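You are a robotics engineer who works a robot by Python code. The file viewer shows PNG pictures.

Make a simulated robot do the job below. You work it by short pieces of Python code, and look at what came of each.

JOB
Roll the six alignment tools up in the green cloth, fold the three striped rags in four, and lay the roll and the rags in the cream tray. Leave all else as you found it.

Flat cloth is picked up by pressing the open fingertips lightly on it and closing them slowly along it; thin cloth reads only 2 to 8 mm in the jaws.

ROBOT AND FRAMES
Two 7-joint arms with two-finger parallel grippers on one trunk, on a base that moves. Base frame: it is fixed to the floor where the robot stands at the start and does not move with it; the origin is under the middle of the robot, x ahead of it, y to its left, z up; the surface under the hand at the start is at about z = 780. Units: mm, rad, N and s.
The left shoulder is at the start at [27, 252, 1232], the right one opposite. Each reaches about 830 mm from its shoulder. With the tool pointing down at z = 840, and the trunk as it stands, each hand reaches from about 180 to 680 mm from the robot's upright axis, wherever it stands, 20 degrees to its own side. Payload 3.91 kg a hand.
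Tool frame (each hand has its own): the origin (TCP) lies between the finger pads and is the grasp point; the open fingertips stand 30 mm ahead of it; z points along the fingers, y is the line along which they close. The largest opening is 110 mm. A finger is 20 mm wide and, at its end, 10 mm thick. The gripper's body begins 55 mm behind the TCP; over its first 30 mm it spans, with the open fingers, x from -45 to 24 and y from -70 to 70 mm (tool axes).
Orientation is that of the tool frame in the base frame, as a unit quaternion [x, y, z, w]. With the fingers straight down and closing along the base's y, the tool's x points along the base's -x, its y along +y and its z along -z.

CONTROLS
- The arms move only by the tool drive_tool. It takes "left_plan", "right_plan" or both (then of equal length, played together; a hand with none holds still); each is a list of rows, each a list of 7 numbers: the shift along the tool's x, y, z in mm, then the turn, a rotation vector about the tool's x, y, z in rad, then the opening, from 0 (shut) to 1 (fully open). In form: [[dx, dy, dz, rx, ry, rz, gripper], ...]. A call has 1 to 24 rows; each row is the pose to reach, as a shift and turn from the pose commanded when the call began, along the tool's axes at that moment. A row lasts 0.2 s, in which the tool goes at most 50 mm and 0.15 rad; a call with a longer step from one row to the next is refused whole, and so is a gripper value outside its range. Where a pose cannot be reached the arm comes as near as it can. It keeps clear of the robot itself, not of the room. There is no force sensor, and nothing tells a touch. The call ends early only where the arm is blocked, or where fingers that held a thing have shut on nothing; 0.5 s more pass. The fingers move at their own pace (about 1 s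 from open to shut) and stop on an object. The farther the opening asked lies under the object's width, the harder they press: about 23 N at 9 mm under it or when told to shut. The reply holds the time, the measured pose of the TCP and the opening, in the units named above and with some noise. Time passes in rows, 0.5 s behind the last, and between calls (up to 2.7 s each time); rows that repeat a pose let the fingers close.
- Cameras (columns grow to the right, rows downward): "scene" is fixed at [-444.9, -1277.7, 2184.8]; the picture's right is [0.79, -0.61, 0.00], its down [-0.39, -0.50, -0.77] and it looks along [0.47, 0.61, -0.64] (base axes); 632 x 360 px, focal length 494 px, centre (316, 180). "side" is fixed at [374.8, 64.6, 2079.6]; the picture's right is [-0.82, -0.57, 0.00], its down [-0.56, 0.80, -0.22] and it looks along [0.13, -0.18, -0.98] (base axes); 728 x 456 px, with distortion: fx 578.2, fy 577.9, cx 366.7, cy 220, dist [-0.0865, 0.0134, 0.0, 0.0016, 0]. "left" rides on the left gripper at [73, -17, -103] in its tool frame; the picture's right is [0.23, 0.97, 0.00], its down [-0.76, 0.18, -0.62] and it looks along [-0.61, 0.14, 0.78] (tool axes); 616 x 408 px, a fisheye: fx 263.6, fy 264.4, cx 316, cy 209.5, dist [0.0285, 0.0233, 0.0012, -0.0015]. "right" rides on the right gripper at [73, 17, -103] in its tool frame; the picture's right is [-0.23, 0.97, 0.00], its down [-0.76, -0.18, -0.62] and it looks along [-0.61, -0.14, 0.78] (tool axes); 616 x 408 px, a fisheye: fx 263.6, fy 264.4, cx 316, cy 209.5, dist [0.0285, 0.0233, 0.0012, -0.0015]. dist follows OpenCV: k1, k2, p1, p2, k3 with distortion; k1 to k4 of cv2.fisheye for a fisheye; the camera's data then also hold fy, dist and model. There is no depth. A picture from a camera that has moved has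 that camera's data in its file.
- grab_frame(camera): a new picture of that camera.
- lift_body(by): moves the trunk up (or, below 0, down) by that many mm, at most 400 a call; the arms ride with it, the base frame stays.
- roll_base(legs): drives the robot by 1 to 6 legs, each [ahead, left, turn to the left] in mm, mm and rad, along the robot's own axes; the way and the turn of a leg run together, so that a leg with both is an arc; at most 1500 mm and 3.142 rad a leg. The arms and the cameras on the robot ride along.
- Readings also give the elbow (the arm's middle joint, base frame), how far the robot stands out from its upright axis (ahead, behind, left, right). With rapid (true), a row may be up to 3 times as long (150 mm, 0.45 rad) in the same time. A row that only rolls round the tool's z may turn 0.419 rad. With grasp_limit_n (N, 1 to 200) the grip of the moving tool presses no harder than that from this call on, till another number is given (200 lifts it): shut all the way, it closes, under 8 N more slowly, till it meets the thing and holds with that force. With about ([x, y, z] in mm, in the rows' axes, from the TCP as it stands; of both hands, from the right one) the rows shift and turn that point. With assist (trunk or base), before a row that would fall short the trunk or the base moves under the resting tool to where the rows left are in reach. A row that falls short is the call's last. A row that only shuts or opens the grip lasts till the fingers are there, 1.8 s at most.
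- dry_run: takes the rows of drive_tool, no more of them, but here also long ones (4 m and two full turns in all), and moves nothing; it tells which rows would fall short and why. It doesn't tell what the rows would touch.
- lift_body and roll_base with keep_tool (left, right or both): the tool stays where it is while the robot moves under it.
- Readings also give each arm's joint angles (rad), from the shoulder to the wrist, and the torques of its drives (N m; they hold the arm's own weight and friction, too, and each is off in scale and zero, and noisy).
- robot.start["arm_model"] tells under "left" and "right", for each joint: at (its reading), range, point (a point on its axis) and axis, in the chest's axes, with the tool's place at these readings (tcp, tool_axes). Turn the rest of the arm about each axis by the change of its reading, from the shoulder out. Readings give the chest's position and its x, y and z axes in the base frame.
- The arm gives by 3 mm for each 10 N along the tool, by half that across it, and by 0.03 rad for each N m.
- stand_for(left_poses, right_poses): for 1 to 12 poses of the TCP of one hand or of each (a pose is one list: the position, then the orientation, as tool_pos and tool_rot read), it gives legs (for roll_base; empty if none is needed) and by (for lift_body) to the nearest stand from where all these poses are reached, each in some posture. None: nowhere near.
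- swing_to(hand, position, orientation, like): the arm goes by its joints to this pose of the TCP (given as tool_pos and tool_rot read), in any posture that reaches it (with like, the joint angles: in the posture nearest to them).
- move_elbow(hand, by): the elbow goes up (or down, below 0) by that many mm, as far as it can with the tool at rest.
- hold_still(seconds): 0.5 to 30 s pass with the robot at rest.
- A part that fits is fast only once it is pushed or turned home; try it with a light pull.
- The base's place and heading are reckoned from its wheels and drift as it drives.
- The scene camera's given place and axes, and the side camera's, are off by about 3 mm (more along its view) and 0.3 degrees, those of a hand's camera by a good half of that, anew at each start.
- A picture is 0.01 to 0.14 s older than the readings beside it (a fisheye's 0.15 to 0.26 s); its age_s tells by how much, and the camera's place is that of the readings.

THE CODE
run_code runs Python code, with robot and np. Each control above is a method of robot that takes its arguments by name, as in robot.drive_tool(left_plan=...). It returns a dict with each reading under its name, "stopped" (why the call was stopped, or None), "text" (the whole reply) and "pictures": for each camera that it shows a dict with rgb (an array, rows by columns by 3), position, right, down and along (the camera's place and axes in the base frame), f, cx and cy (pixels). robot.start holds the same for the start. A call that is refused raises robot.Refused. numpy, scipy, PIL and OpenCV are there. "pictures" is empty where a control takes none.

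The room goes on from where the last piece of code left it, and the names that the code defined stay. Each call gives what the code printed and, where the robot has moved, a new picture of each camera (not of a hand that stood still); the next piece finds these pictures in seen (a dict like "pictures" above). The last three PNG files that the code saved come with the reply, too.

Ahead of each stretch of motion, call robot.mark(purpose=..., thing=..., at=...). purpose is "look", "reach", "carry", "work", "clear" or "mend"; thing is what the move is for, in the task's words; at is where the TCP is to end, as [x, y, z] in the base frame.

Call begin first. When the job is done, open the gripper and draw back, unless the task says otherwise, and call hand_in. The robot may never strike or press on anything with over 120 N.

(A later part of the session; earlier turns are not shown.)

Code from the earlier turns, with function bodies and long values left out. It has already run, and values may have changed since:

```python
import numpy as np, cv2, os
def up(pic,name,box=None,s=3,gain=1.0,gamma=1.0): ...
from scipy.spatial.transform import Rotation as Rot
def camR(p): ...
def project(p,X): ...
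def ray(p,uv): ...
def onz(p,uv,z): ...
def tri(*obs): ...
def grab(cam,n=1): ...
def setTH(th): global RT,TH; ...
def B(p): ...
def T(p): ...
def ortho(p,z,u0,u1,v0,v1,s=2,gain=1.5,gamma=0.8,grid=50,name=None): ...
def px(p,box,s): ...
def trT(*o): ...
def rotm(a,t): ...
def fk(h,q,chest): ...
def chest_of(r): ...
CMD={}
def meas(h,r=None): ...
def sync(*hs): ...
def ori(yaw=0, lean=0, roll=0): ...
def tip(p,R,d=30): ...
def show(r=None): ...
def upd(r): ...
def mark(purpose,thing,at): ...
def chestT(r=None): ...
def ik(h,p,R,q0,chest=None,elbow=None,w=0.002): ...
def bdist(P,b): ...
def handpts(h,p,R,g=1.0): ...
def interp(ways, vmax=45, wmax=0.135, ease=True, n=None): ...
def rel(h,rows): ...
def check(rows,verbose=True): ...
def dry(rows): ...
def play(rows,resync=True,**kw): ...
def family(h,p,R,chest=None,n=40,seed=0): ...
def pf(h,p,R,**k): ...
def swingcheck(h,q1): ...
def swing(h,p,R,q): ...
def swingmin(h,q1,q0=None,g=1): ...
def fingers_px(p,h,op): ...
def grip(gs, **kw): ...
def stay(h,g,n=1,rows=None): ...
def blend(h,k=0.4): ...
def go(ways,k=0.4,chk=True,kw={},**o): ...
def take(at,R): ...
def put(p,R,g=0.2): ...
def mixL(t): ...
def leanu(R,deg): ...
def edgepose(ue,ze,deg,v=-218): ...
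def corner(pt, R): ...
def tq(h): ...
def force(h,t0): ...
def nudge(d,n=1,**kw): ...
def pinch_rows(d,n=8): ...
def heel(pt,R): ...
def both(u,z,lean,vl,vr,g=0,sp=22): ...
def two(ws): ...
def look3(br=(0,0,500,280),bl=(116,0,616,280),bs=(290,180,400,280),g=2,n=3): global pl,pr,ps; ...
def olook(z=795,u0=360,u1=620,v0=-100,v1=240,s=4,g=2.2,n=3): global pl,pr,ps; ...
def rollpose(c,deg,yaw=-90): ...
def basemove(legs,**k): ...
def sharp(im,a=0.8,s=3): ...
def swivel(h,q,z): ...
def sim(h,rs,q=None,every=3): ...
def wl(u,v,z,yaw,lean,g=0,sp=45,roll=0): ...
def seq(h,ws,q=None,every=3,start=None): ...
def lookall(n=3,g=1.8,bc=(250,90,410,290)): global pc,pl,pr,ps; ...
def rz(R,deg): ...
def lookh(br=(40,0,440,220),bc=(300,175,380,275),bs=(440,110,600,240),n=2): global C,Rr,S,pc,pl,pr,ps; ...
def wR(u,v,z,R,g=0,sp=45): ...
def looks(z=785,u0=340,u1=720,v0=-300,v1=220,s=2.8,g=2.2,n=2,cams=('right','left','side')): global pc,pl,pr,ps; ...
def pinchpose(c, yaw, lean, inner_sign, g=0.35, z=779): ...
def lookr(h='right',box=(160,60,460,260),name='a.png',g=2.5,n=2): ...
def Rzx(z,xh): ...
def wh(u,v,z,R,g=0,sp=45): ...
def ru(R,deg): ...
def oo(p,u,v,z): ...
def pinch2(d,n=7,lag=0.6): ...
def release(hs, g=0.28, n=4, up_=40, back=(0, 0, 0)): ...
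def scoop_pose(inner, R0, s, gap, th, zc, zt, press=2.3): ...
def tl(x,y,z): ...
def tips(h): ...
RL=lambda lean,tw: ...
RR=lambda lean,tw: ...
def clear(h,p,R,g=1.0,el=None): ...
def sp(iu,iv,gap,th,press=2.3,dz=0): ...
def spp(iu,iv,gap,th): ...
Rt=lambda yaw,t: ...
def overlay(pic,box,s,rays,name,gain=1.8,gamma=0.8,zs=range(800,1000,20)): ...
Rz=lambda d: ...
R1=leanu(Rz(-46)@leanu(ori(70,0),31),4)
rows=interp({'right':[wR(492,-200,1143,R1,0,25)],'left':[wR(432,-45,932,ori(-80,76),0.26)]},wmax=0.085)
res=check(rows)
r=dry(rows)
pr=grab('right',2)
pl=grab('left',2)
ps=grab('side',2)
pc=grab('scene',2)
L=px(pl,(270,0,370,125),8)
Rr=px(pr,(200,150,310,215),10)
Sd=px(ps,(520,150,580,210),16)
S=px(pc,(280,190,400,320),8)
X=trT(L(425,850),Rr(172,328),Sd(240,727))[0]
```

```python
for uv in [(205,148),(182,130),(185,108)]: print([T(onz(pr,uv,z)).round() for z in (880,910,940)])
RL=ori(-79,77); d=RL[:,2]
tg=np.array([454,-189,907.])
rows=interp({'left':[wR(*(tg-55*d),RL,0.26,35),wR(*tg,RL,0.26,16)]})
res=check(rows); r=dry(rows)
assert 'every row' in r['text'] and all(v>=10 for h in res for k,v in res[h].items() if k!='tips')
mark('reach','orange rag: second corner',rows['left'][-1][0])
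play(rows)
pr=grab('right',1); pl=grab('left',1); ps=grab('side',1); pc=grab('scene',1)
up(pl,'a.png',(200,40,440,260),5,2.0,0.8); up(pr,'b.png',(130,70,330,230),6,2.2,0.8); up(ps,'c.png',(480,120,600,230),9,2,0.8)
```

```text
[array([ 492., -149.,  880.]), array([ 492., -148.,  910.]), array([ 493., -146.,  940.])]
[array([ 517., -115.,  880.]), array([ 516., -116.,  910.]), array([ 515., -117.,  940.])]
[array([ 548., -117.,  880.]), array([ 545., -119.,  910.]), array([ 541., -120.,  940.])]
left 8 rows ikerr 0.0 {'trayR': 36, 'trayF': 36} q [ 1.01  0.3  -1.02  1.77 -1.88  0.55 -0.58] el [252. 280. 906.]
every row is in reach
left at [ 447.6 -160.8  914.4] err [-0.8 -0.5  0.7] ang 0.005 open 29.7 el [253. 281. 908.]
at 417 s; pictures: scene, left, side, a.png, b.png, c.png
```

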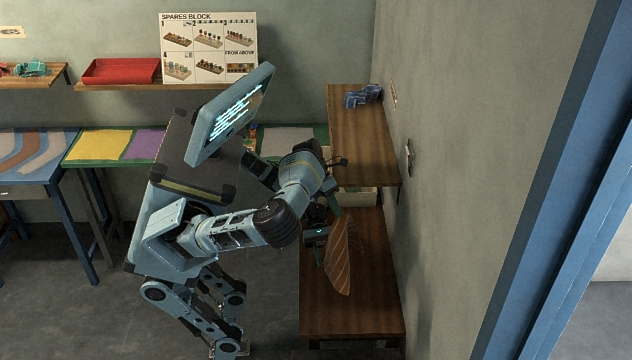

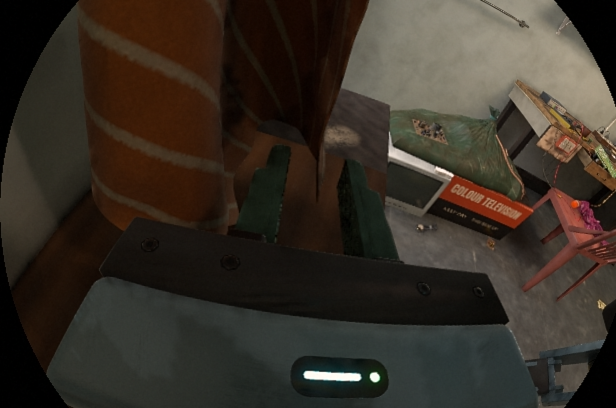

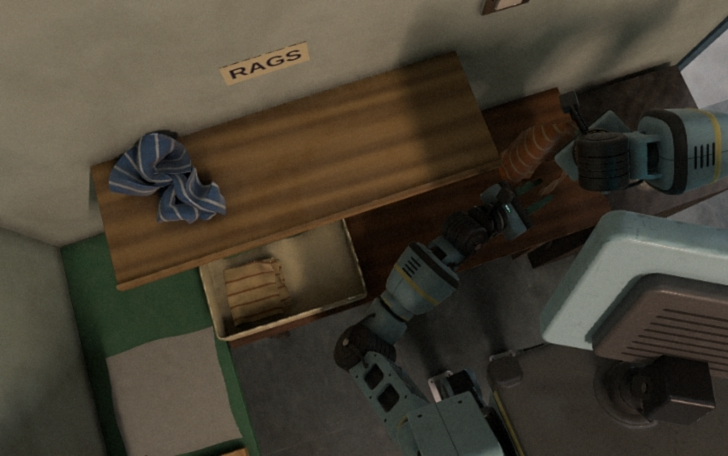

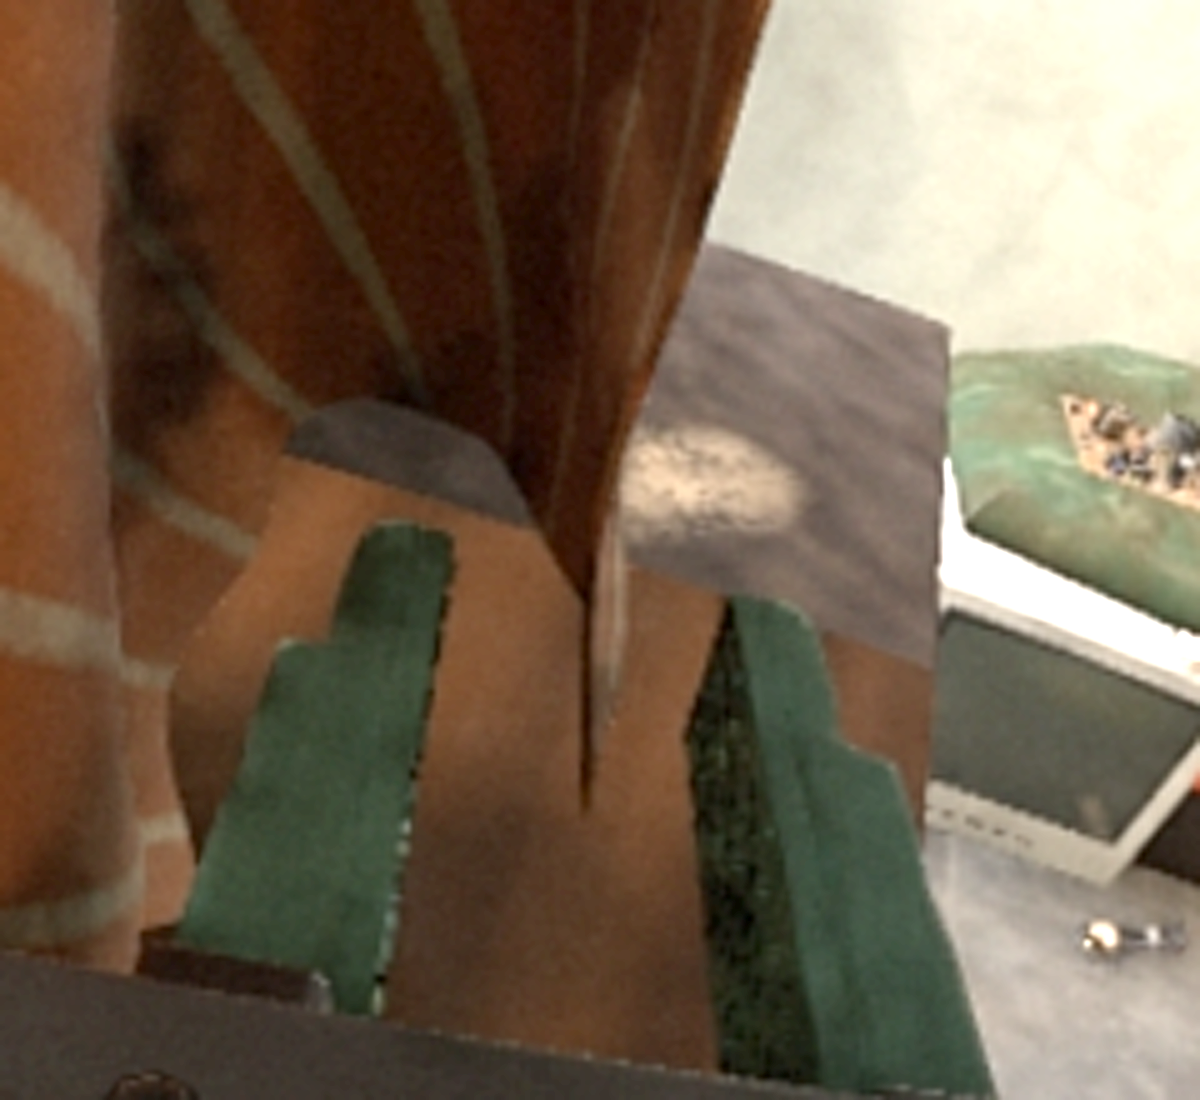

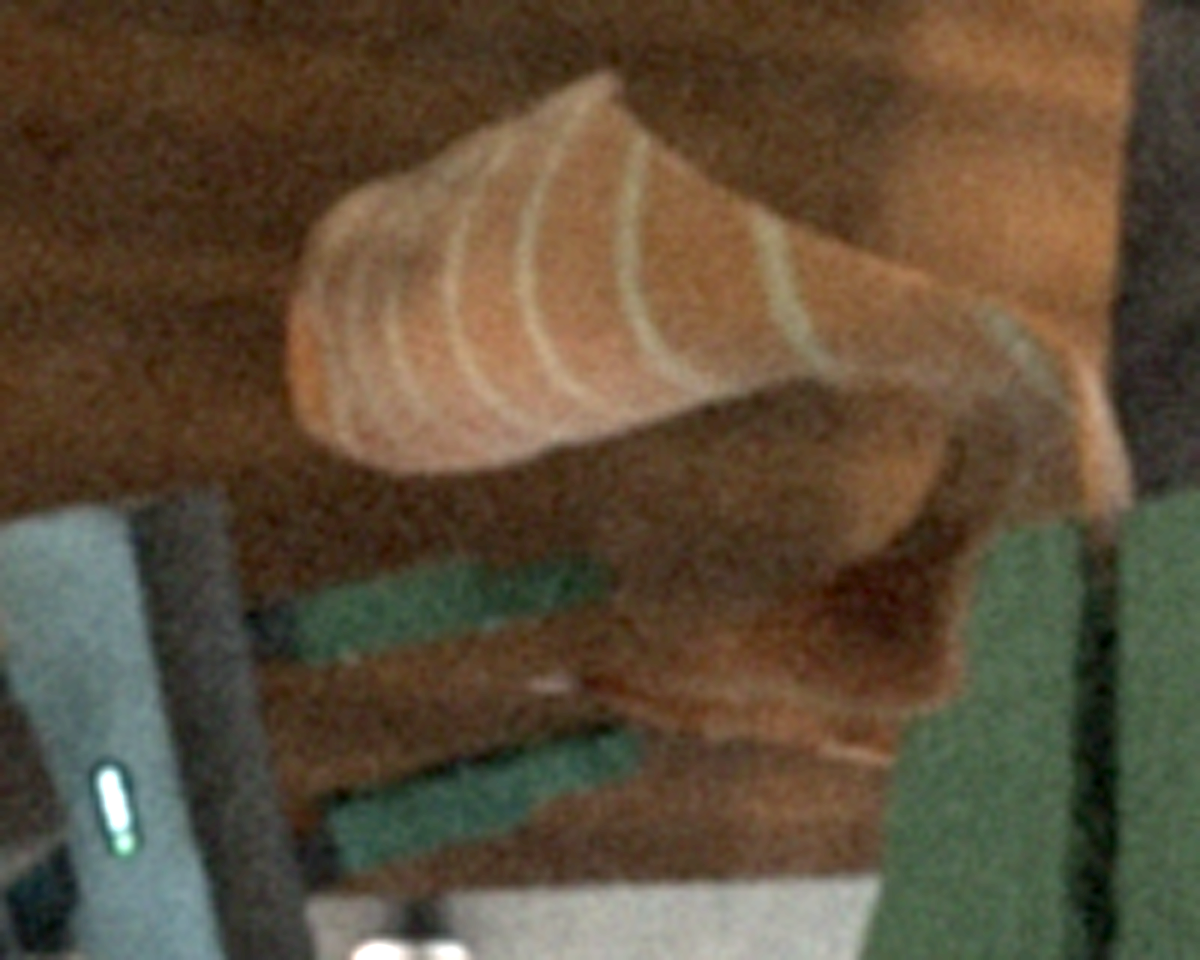

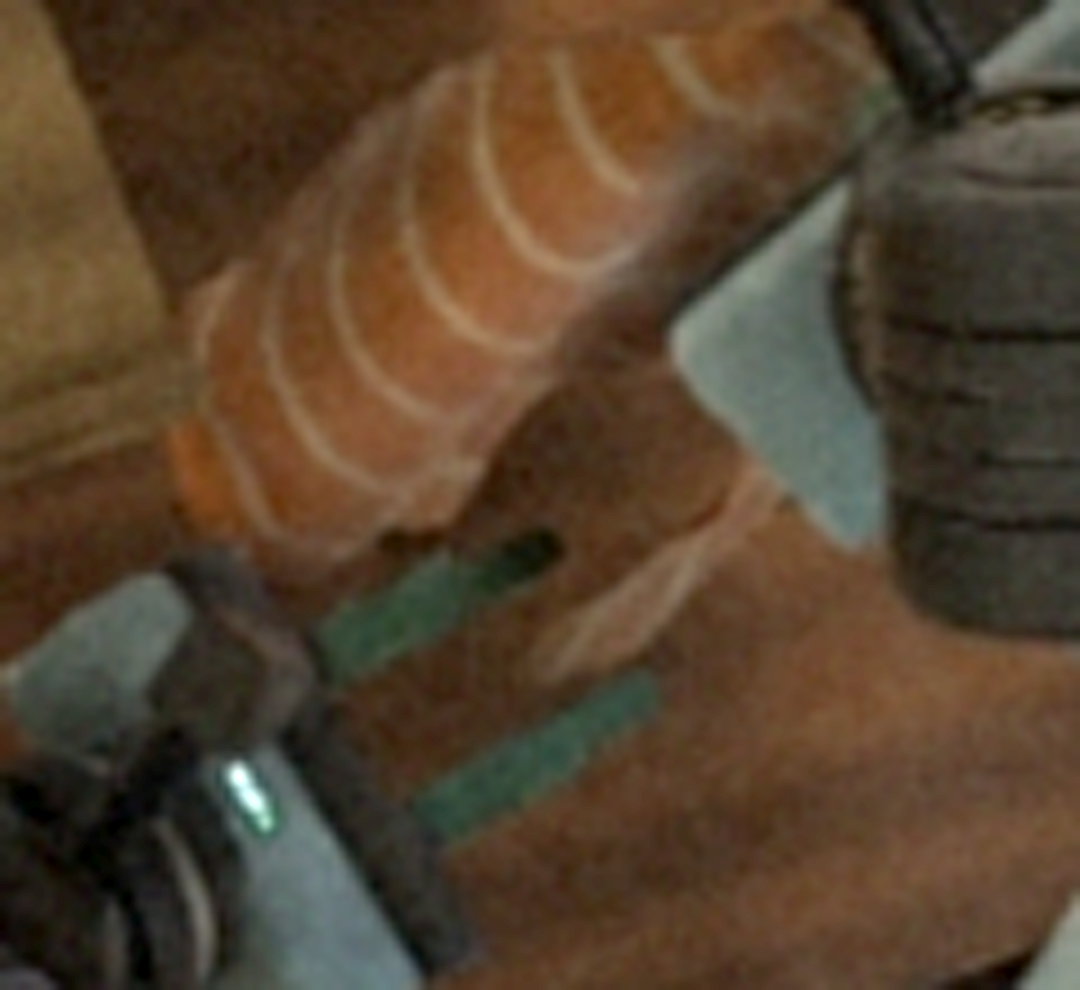

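```python
L=px(pl,(200,40,440,260),5); Rr=px(pr,(130,70,330,230),6)
X,e=trT(L(585,815),Rr(530,685)); p,R=meas('left'); print(X,e,'tool',(R.T@(X-p)).round(1))
mark('work','orange rag: clamp the second corner',p)
rows={'left':[(p+R[:,2]*d_,R,g_) for d_,g_ in ((2,0.19),(3,0.12),(3,0.05),(3,0),(3,0))]}
play(rows)
from scipy.spatial.transform import Slerp
def sl(Ra,Rb,f): return Slerp([0,1],Rot.from_matrix([Ra,Rb]))(f).as_matrix()
RH=ru(ori(0,10),-12); La=CMD['left'][1]; Ra=CMD['right'][1]
ways={'left':[wR(428,-203,965,sl(La,RH,0.3),0,35),wR(402,-238,1030,sl(La,RH,0.7),0,35),wR(395,-260,1055,RH,0,30)],
      'right':[wR(520,-225,1143,sl(Ra,RH,0.3),0,35),wR(580,-265,1105,sl(Ra,RH,0.7),0,35),wR(619,-285,1055,RH,0,30)]}
rows=interp(ways,wmax=0.12); res=check(rows); r=dry(rows)
print([round(np.linalg.norm(a[0]+30*a[1][:,2]-b[0]-30*b[1][:,2])) for a,b in zip(rows['left'],rows['right'])])
pl=grab('left',1); up(pl,'a.png',(200,40,440,260),4,2.0,0.8)
```

```text
[ 445.1 -166.5  905.4] [[3.8, 0.3], [-0.2, -1.4]] tool [-7.6  3.5  7. ]
left at [ 448.3 -163.6  913.8] err [0.2 0.  0.1] ang 0.003 open 2.0 el [254. 278. 907.]
left 15 rows ikerr 0.0 {'trayR': 46, 'trayF': 46} q [ 1.78 -0.38 -1.07  1.41 -2.09  1.9   1.59] el [ 352.   57. 1121.]
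right 15 rows ikerr 0.0 {'wall': 19} q [ 2.29  0.52 -1.77  1.34 -1.57  1.61  0.77] el [ 345. -439. 1253.]
every row is in reach
[233, 222, 213, 206, 200, 195, 191, 189, 190, 194, 198, 204, 211, 220, 225]
at 418 s; pictures: scene, left, side, a.png
```

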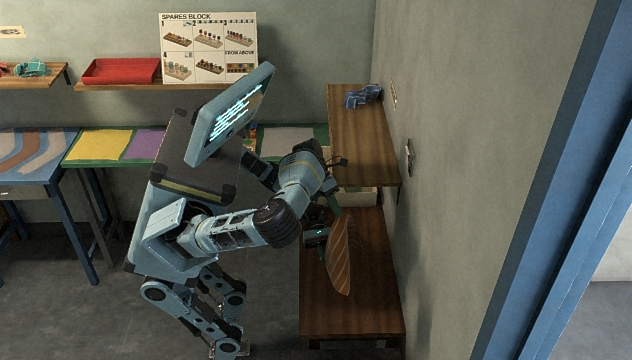

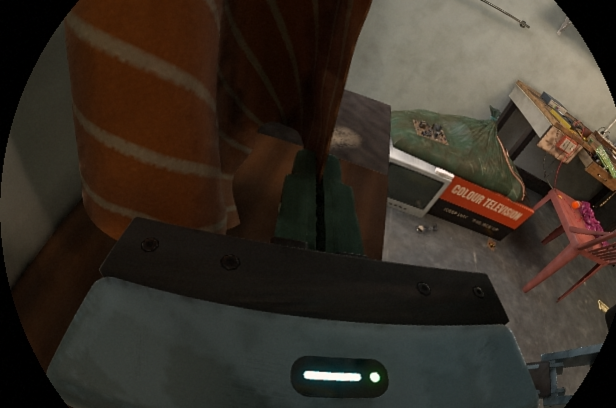

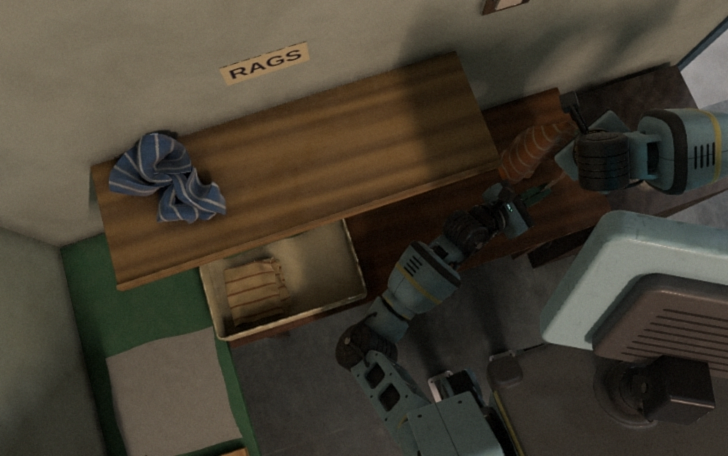

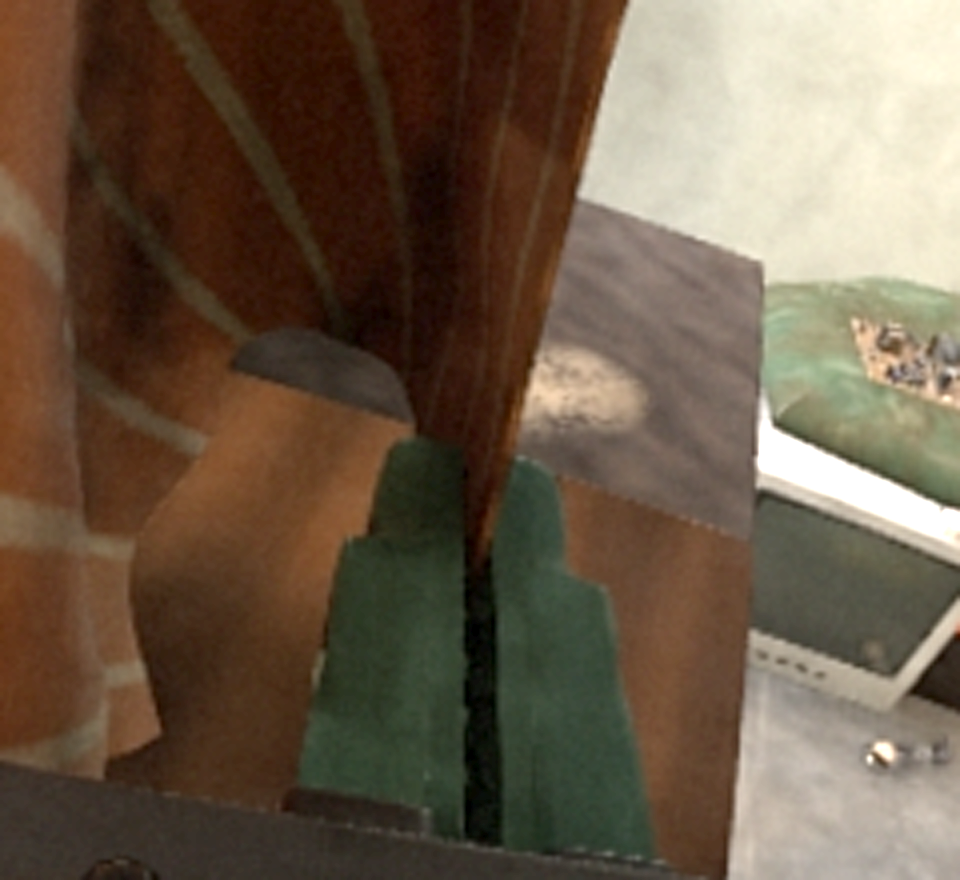

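```python
assert 'every row' in r['text']
mark('work','orange rag: spread it between both hands',rows['left'][-1][0])
play(rows)
robot.hold_still(seconds=1.0)
pr=grab('right',1); pl=grab('left',1); ps=grab('side',1); pc=grab('scene',1)
up(pl,'a.png',None,2,2.0,0.8); up(pr,'b.png',None,2,2.0,0.8); up(pc,'c.png',(270,190,420,350),6,1.5,0.8)
```

```text
left at [ 388.3 -251.1 1083.3] err [-1.5  2.8 -0.6] ang 0.039 open 2.0 el [ 365.   79. 1153.]
right at [ 614.  -278.4 1084.3] err [0.2 0.4 0.4] ang 0.005 open 1.9 el [ 345. -439. 1255.]
at 426 s; pictures: scene, right, left, side, a.png, b.png, c.png
```

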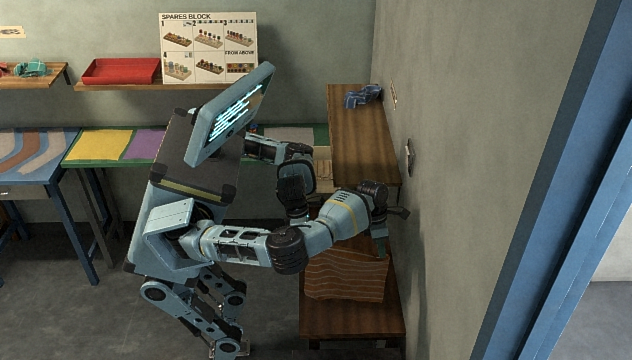

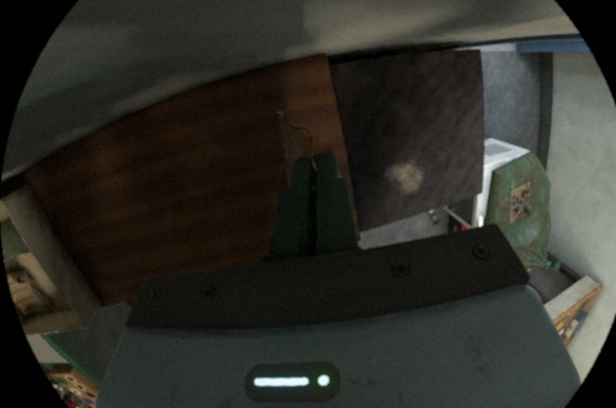

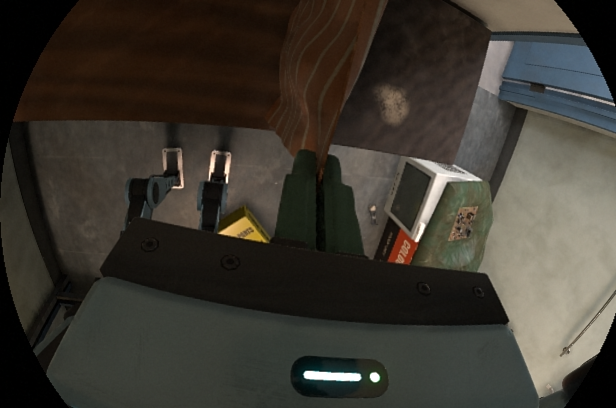

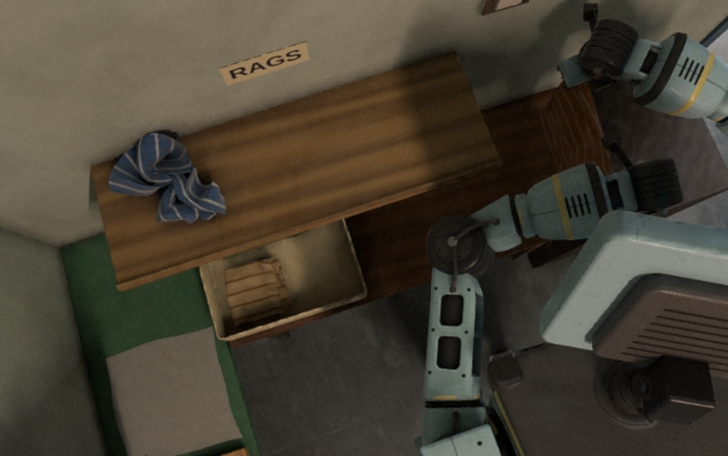

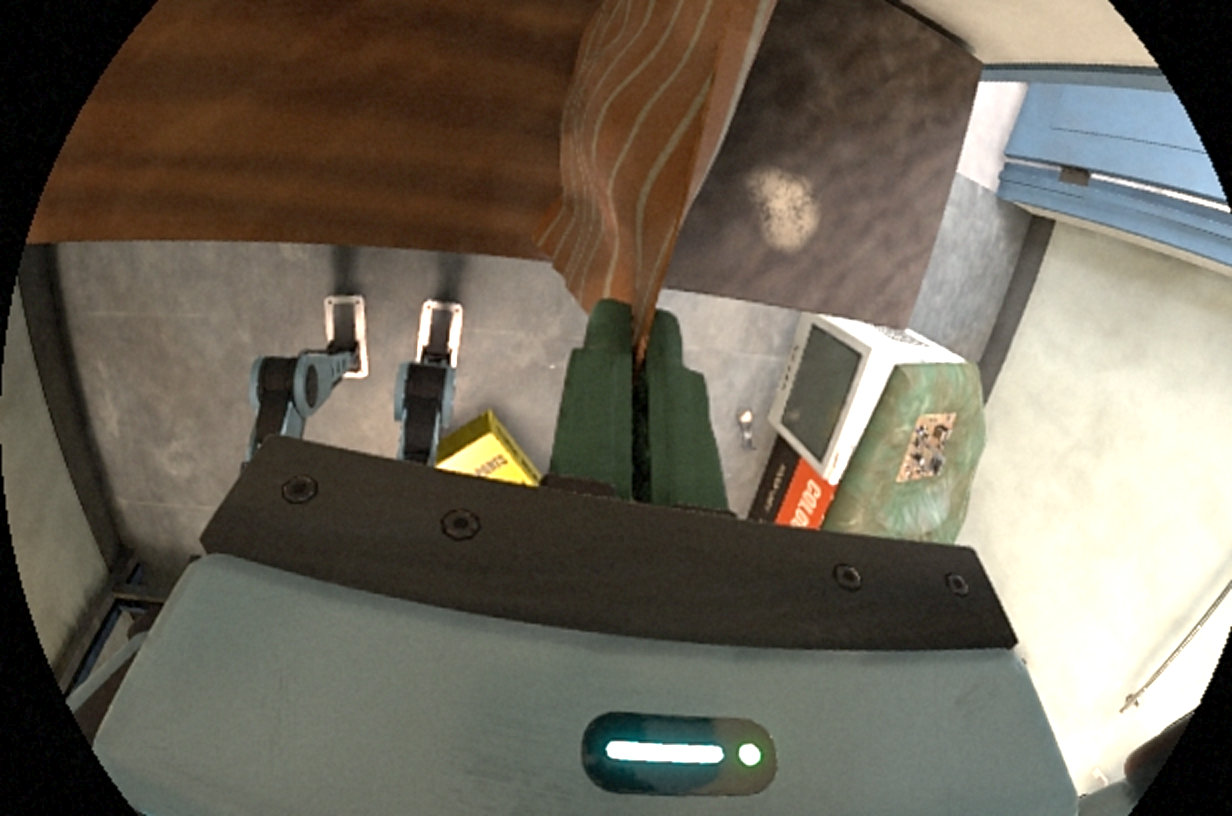

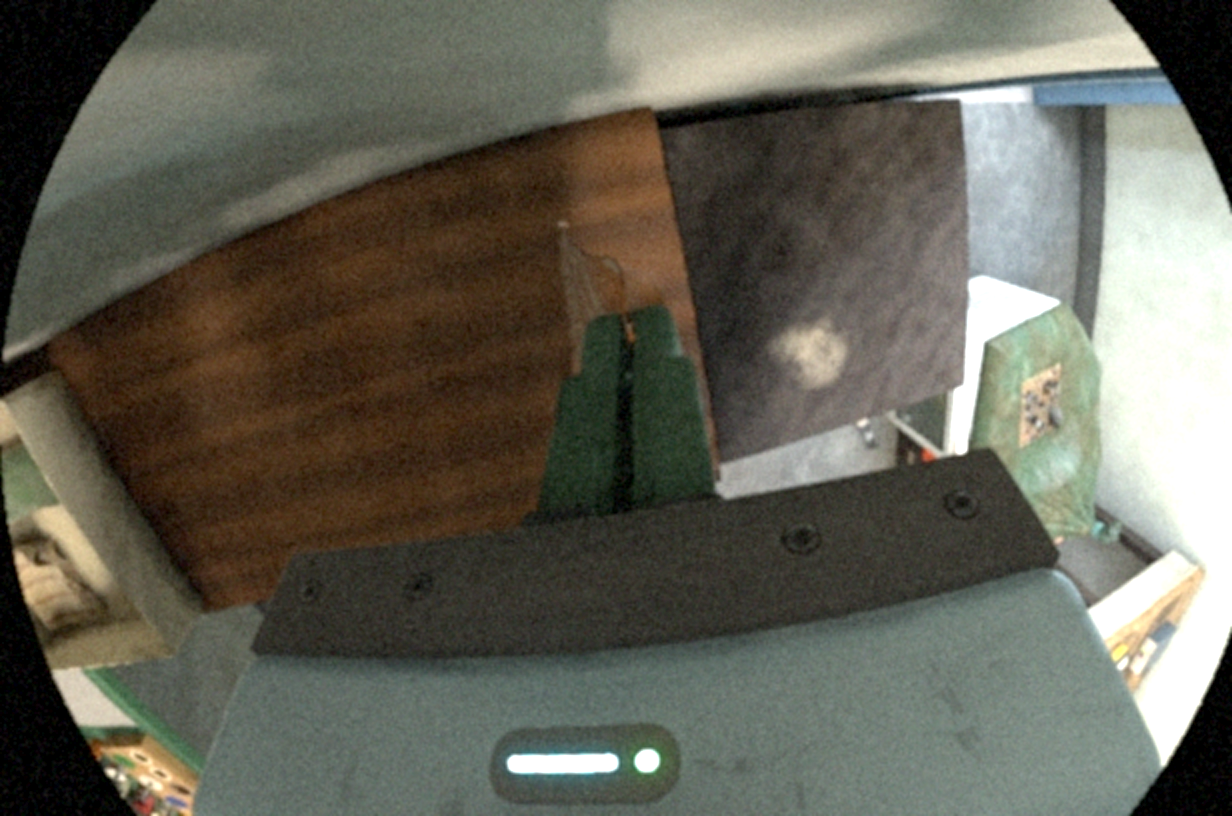

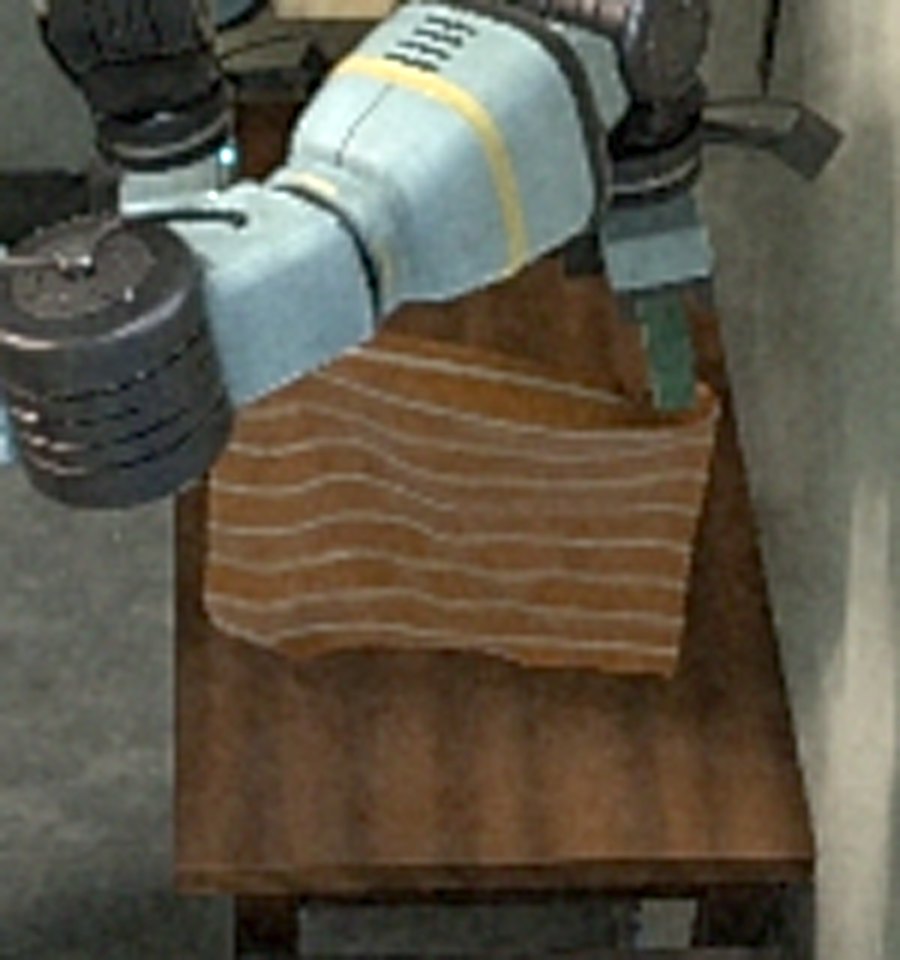

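```python
sync()
H=lambda t,l=10: ru(ori(0,l),t)
ways={'left':[wR(397,-240,1022,H(-15),0,35),wR(397,-165,958,H(-20),0,40),wR(397,-75,885,H(-25),0,40),wR(397,5,834,H(-28),0,35),wR(397,70,831,H(-28),0,25)],
      'right':[wR(620,-262,1022,H(-8),0,35),wR(621,-183,958,H(0),0,40),wR(621,-90,885,H(10),0,40),wR(621,-6,834,H(20),0,35),wR(621,60,831,H(25),0,25)]}
rows=interp(ways); res=check(rows); r=dry(rows)
sim('right',rows['right'],every=2); sim('left',rows['left'],every=2)
```

```text
left 13 rows ikerr 0.0 {'shelf': 38, 'lip': 38, 'tips': 45} q [ 1.29  0.92 -1.29  2.23 -2.08  1.07  1.29] el [ 234.  454. 1031.]
right 13 rows ikerr 0.0 {'shelf': 16, 'wall': 17, 'brk': 20, 'lip': 20, 'tips': 45} q [ 1.76 -0.05 -1.64  0.86 -1.57  0.93  0.9 ] el [ 377. -253. 1090.]
every row is in reach
   0 [ 614. -270. 1069.] [ 2.27  0.52 -1.77  1.35 -1.57  1.57  0.79] [ 347. -439. 1246.] 0.0
   2 [ 616. -219. 1016.] [ 2.16  0.47 -1.75  1.36 -1.57  1.44  0.88] [ 361. -422. 1217.] 0.0
   4 [ 616. -158.  966.] [ 2.06  0.37 -1.74  1.31 -1.58  1.31  0.95] [ 375. -393. 1186.] 0.0
   6 [616. -99. 917.] [ 1.95  0.27 -1.72  1.23 -1.6   1.17  0.98] [ 383. -360. 1151.] 0.0
   8 [616. -40. 871.] [ 1.83  0.16 -1.7   1.1  -1.6   1.03  0.97] [ 384. -323. 1113.] 0.0
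   10 [616.  12. 859.] [ 1.78  0.05 -1.66  0.97 -1.58  0.95  0.93] [ 381. -285. 1096.] 0.0
   12 [616.  48. 858.] [ 1.76 -0.05 -1.64  0.86 -1.57  0.93  0.9 ] [ 377. -253. 1090.] 0.0
  min {'shelf': 16, 'wall': 17, 'brk': 20, 'lip': 20, 'tips': 45}
   0 [ 390. -244. 1068.] [ 1.86 -0.27 -1.21  1.5  -1.95  1.73  1.67] [ 368.   89. 1140.] 0.0
   2 [ 392. -193. 1014.] [ 1.72 -0.07 -1.26  1.75 -2.01  1.66  1.71] [ 377.  154. 1089.] 0.0
   4 [ 392. -128.  964.] [ 1.58  0.17 -1.29  1.97 -2.09  1.55  1.69] [ 366.  235. 1045.] 0.0
   6 [392. -66. 914.] [ 1.46  0.41 -1.3   2.11 -2.16  1.41  1.61] [ 334.  312. 1014.] 0.0
   8 [392.  -6. 869.] [ 1.34  0.63 -1.31  2.17 -2.19  1.23  1.48] [ 290.  379. 1002.] 0.0
   10 [392.  48. 858.] [ 1.3   0.81 -1.3   2.21 -2.14  1.13  1.37] [ 257.  427. 1016.] 0.0
   12 [392.  84. 857.] [ 1.29  0.92 -1.29  2.23 -2.08  1.07  1.29] [ 234.  454. 1031.] 0.0
  min {'shelf': 38, 'lip': 38, 'tips': 45}
at 426 s; pictures: scene, side
```

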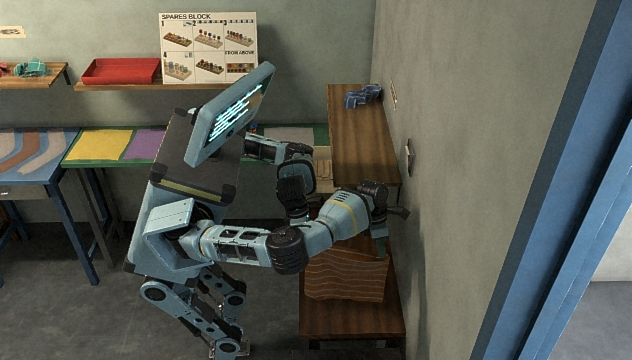

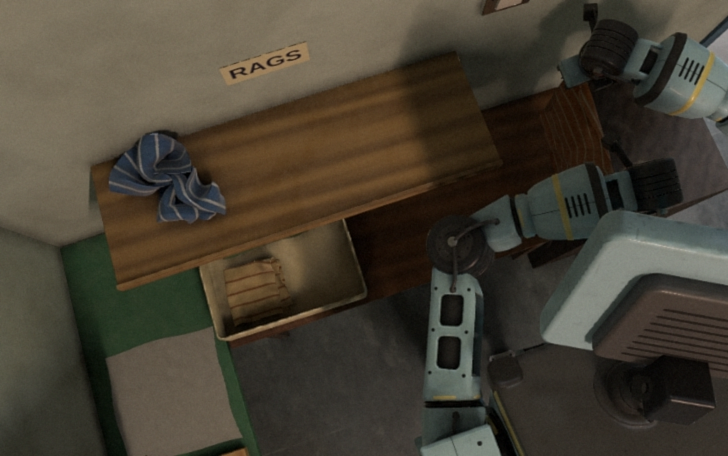

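```python
ways['right'][-1]=wR(621,58,829,H(28),0,25); ways['left'][-1]=wR(397,68,829,H(-28),0,25)
rows=interp(ways); res=check(rows); r=dry(rows)
assert 'every row' in r['text'] and all(v>=10 for h in res for k,v in res[h].items() if k!='tips')
mark('work','orange rag: lay it flat on the table',rows['left'][-1][0])
play(rows)
looks(785,340,720,-300,140,s=2.6,g=2.2,cams=('scene','left','side'))
```

```text
left 13 rows ikerr 0.0 {'shelf': 38, 'lip': 38, 'tips': 43} q [ 1.29  0.92 -1.29  2.22 -2.09  1.07  1.29] el [ 235.  453. 1029.]
right 13 rows ikerr 0.0 {'shelf': 27, 'wall': 17, 'brk': 25, 'lip': 33, 'tips': 43} q [ 1.73 -0.01 -1.62  0.89 -1.55  0.89  0.88] el [ 377. -265. 1084.]
every row is in reach
left at [392.9  81.8 854.4] err [ 1.1 -0.  -0.7] ang 0.002 open 2.0 el [ 239.  454. 1036.]
right at [617.3  44.3 857. ] err [1.5 0.2 1.9] ang 0.005 open 1.9 el [ 377. -264. 1084.]
at 429 s; pictures: scene, right, left, side, a.png, b.png, c.png
```

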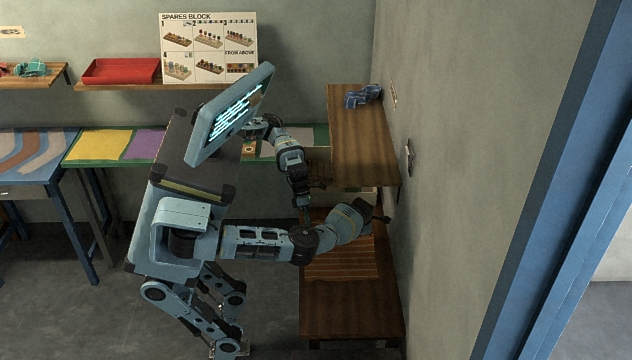

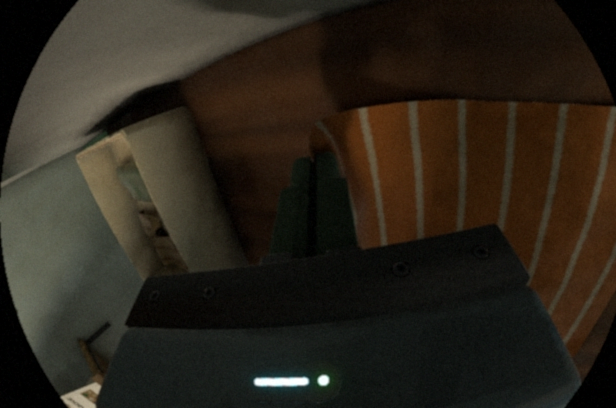

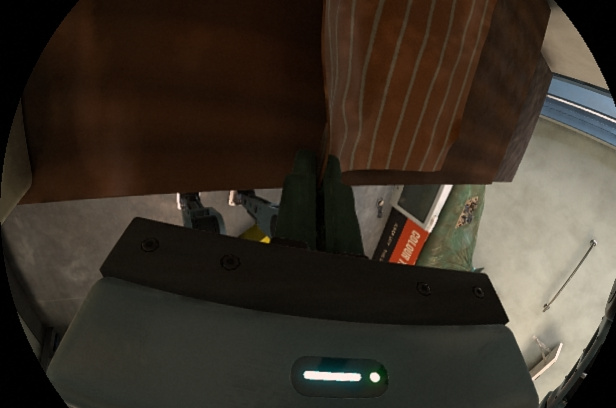

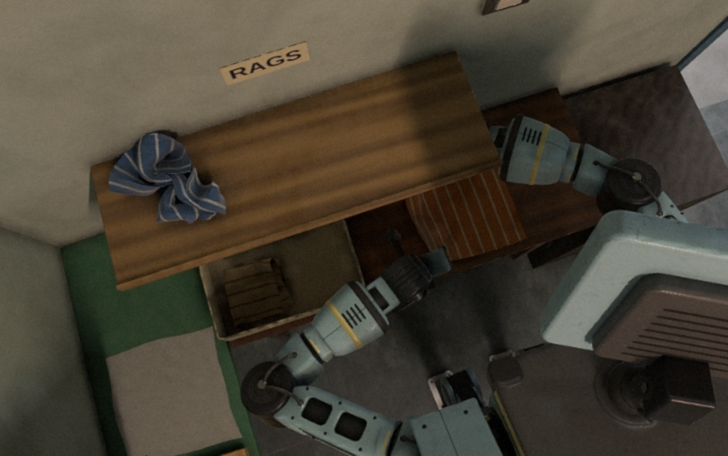

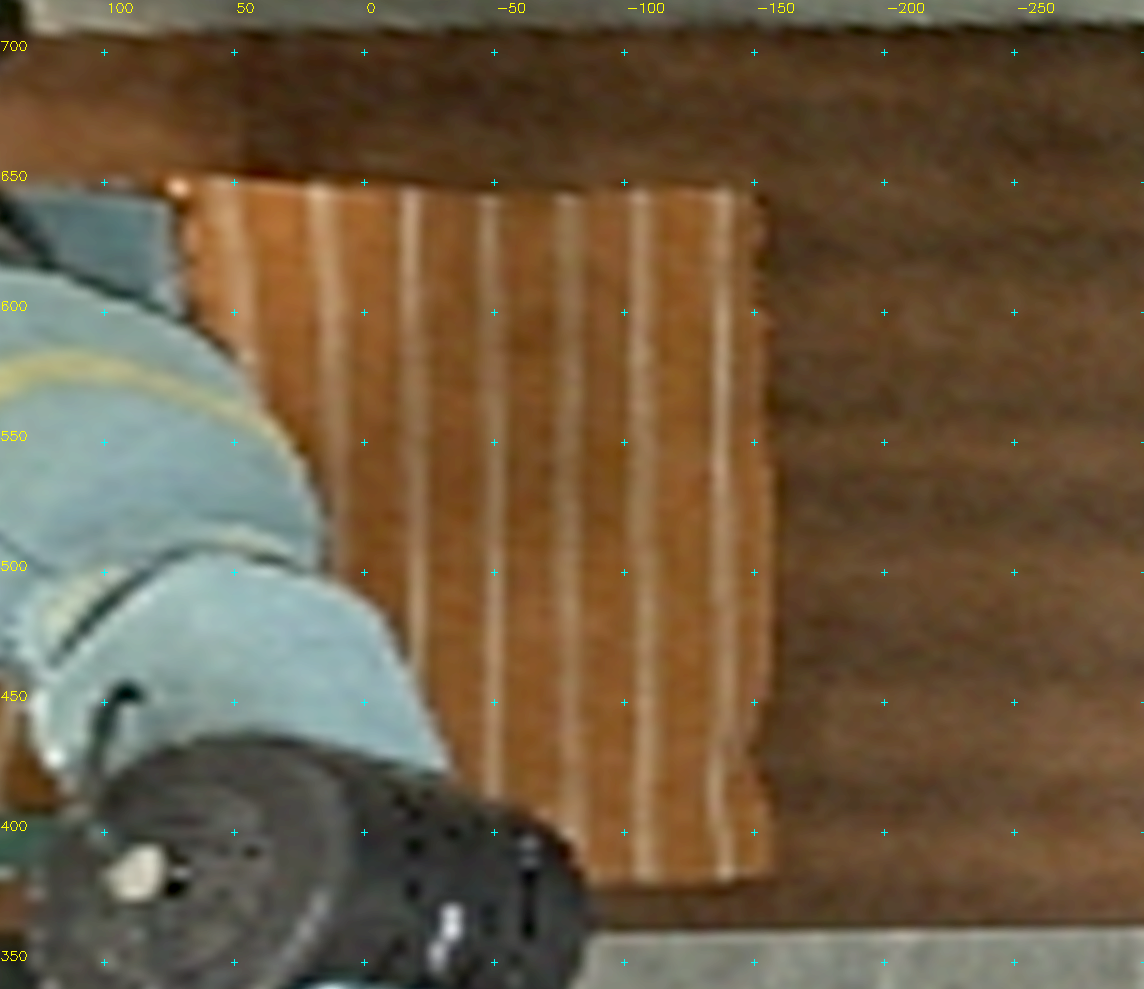

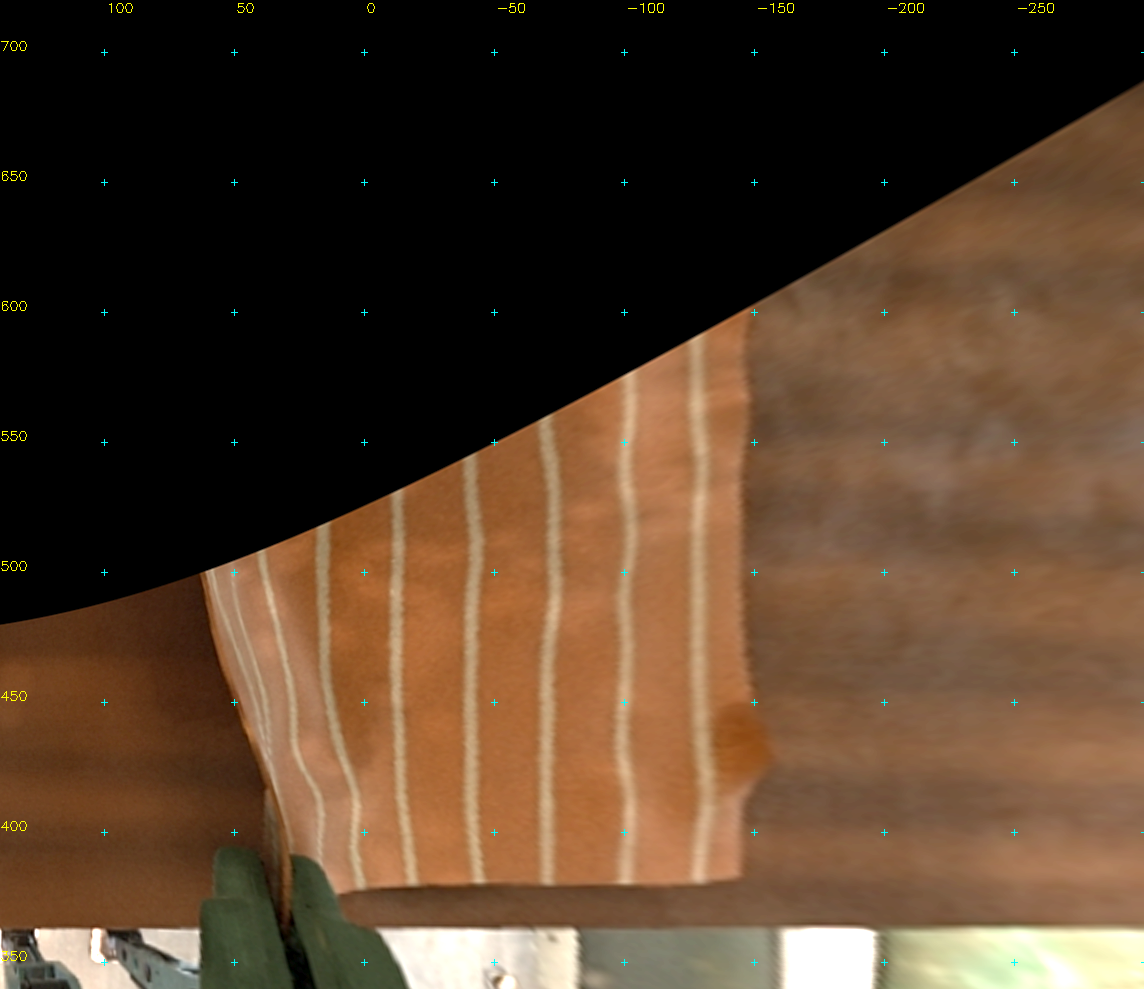

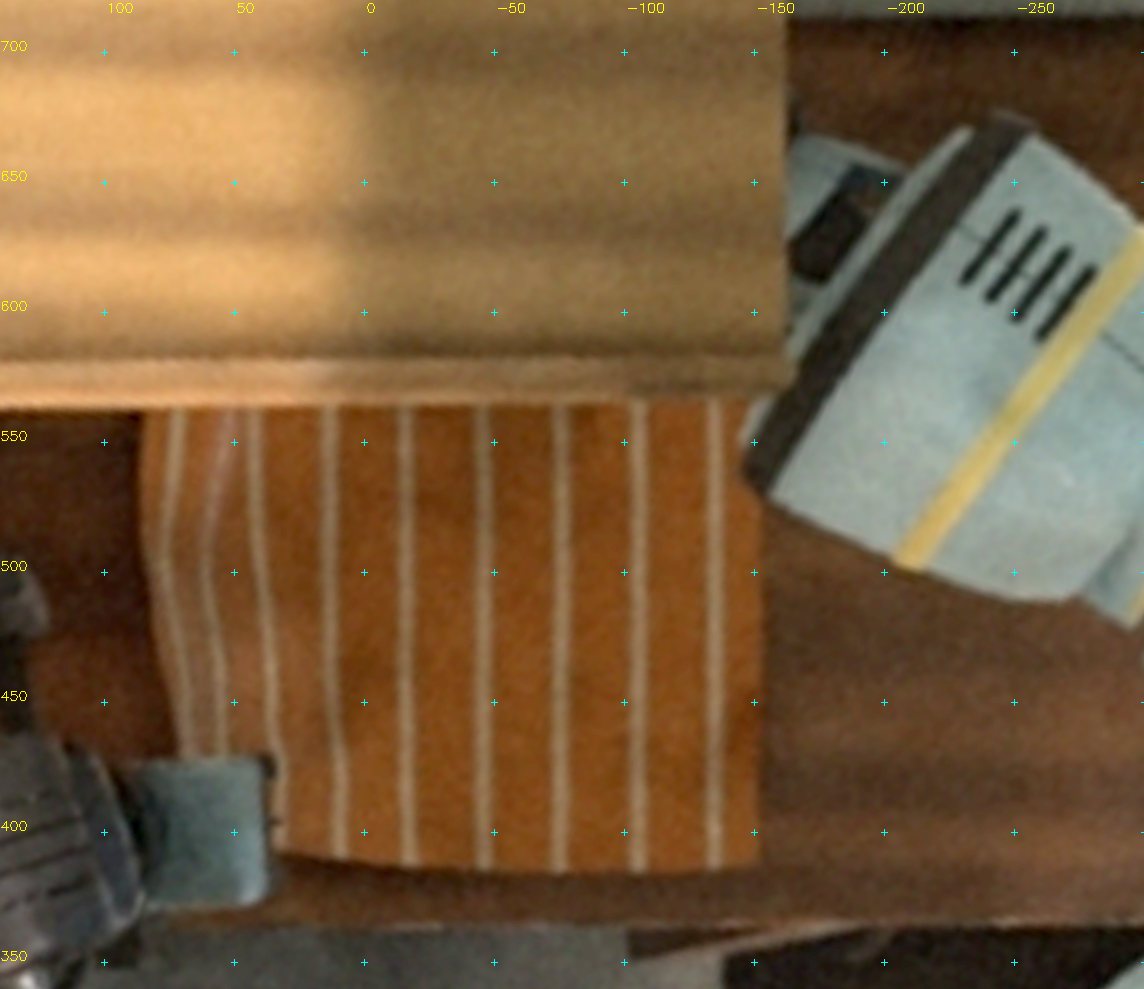

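```python
sync()
ways={'left':[wR(398,25,856,H(-15),0,28),wR(398,-35,860,H(0),0,30),wR(398,-100,828,H(14),0,28),wR(398,-129,801,H(20),0,18)],
      'right':[wR(622,20,854,H(33),0,28),wR(622,-37,860,H(38),0,30),wR(622,-100,828,H(43),0,28),wR(622,-129,801,H(45),0,18)]}
rows=interp(ways); res=check(rows); r=dry(rows)
assert 'every row' in r['text'] and all(v>=10 for h in res for k,v in res[h].items() if k not in('tips','table')) and all(res[h]['table']>8 for h in res)
mark('work','orange rag: first fold',rows['left'][-1][0])
play(rows)
looks(787,340,720,-260,100,s=2.8,g=2.2,cams=('scene','left','right'))
```

```text
left 11 rows ikerr 0.0 {'tips': 16} q [ 1.59 -0.22 -1.67  1.37 -2.11  1.84  1.58] el [ 349.  103. 1041.]
right 11 rows ikerr 0.0 {'shelf': 31, 'wall': 16, 'table': 25, 'brk': 20, 'lip': 38, 'tips': 13} q [ 1.49  0.51 -1.36  1.15 -1.26  0.82  0.36] el [ 326. -436. 1029.]
every row is in reach
left at [ 393.2 -139.1  828.7] err [ 0.4 -0.  -0.1] ang 0.006 open 2.0 el [ 355.  101. 1062.]
right at [ 616.4 -149.1  821. ] err [-0.4  0.8 -0.9] ang 0.006 open 1.9 el [ 326. -436. 1029.]
at 432 s; pictures: scene, right, left, side, a.png, b.png, c.png
```

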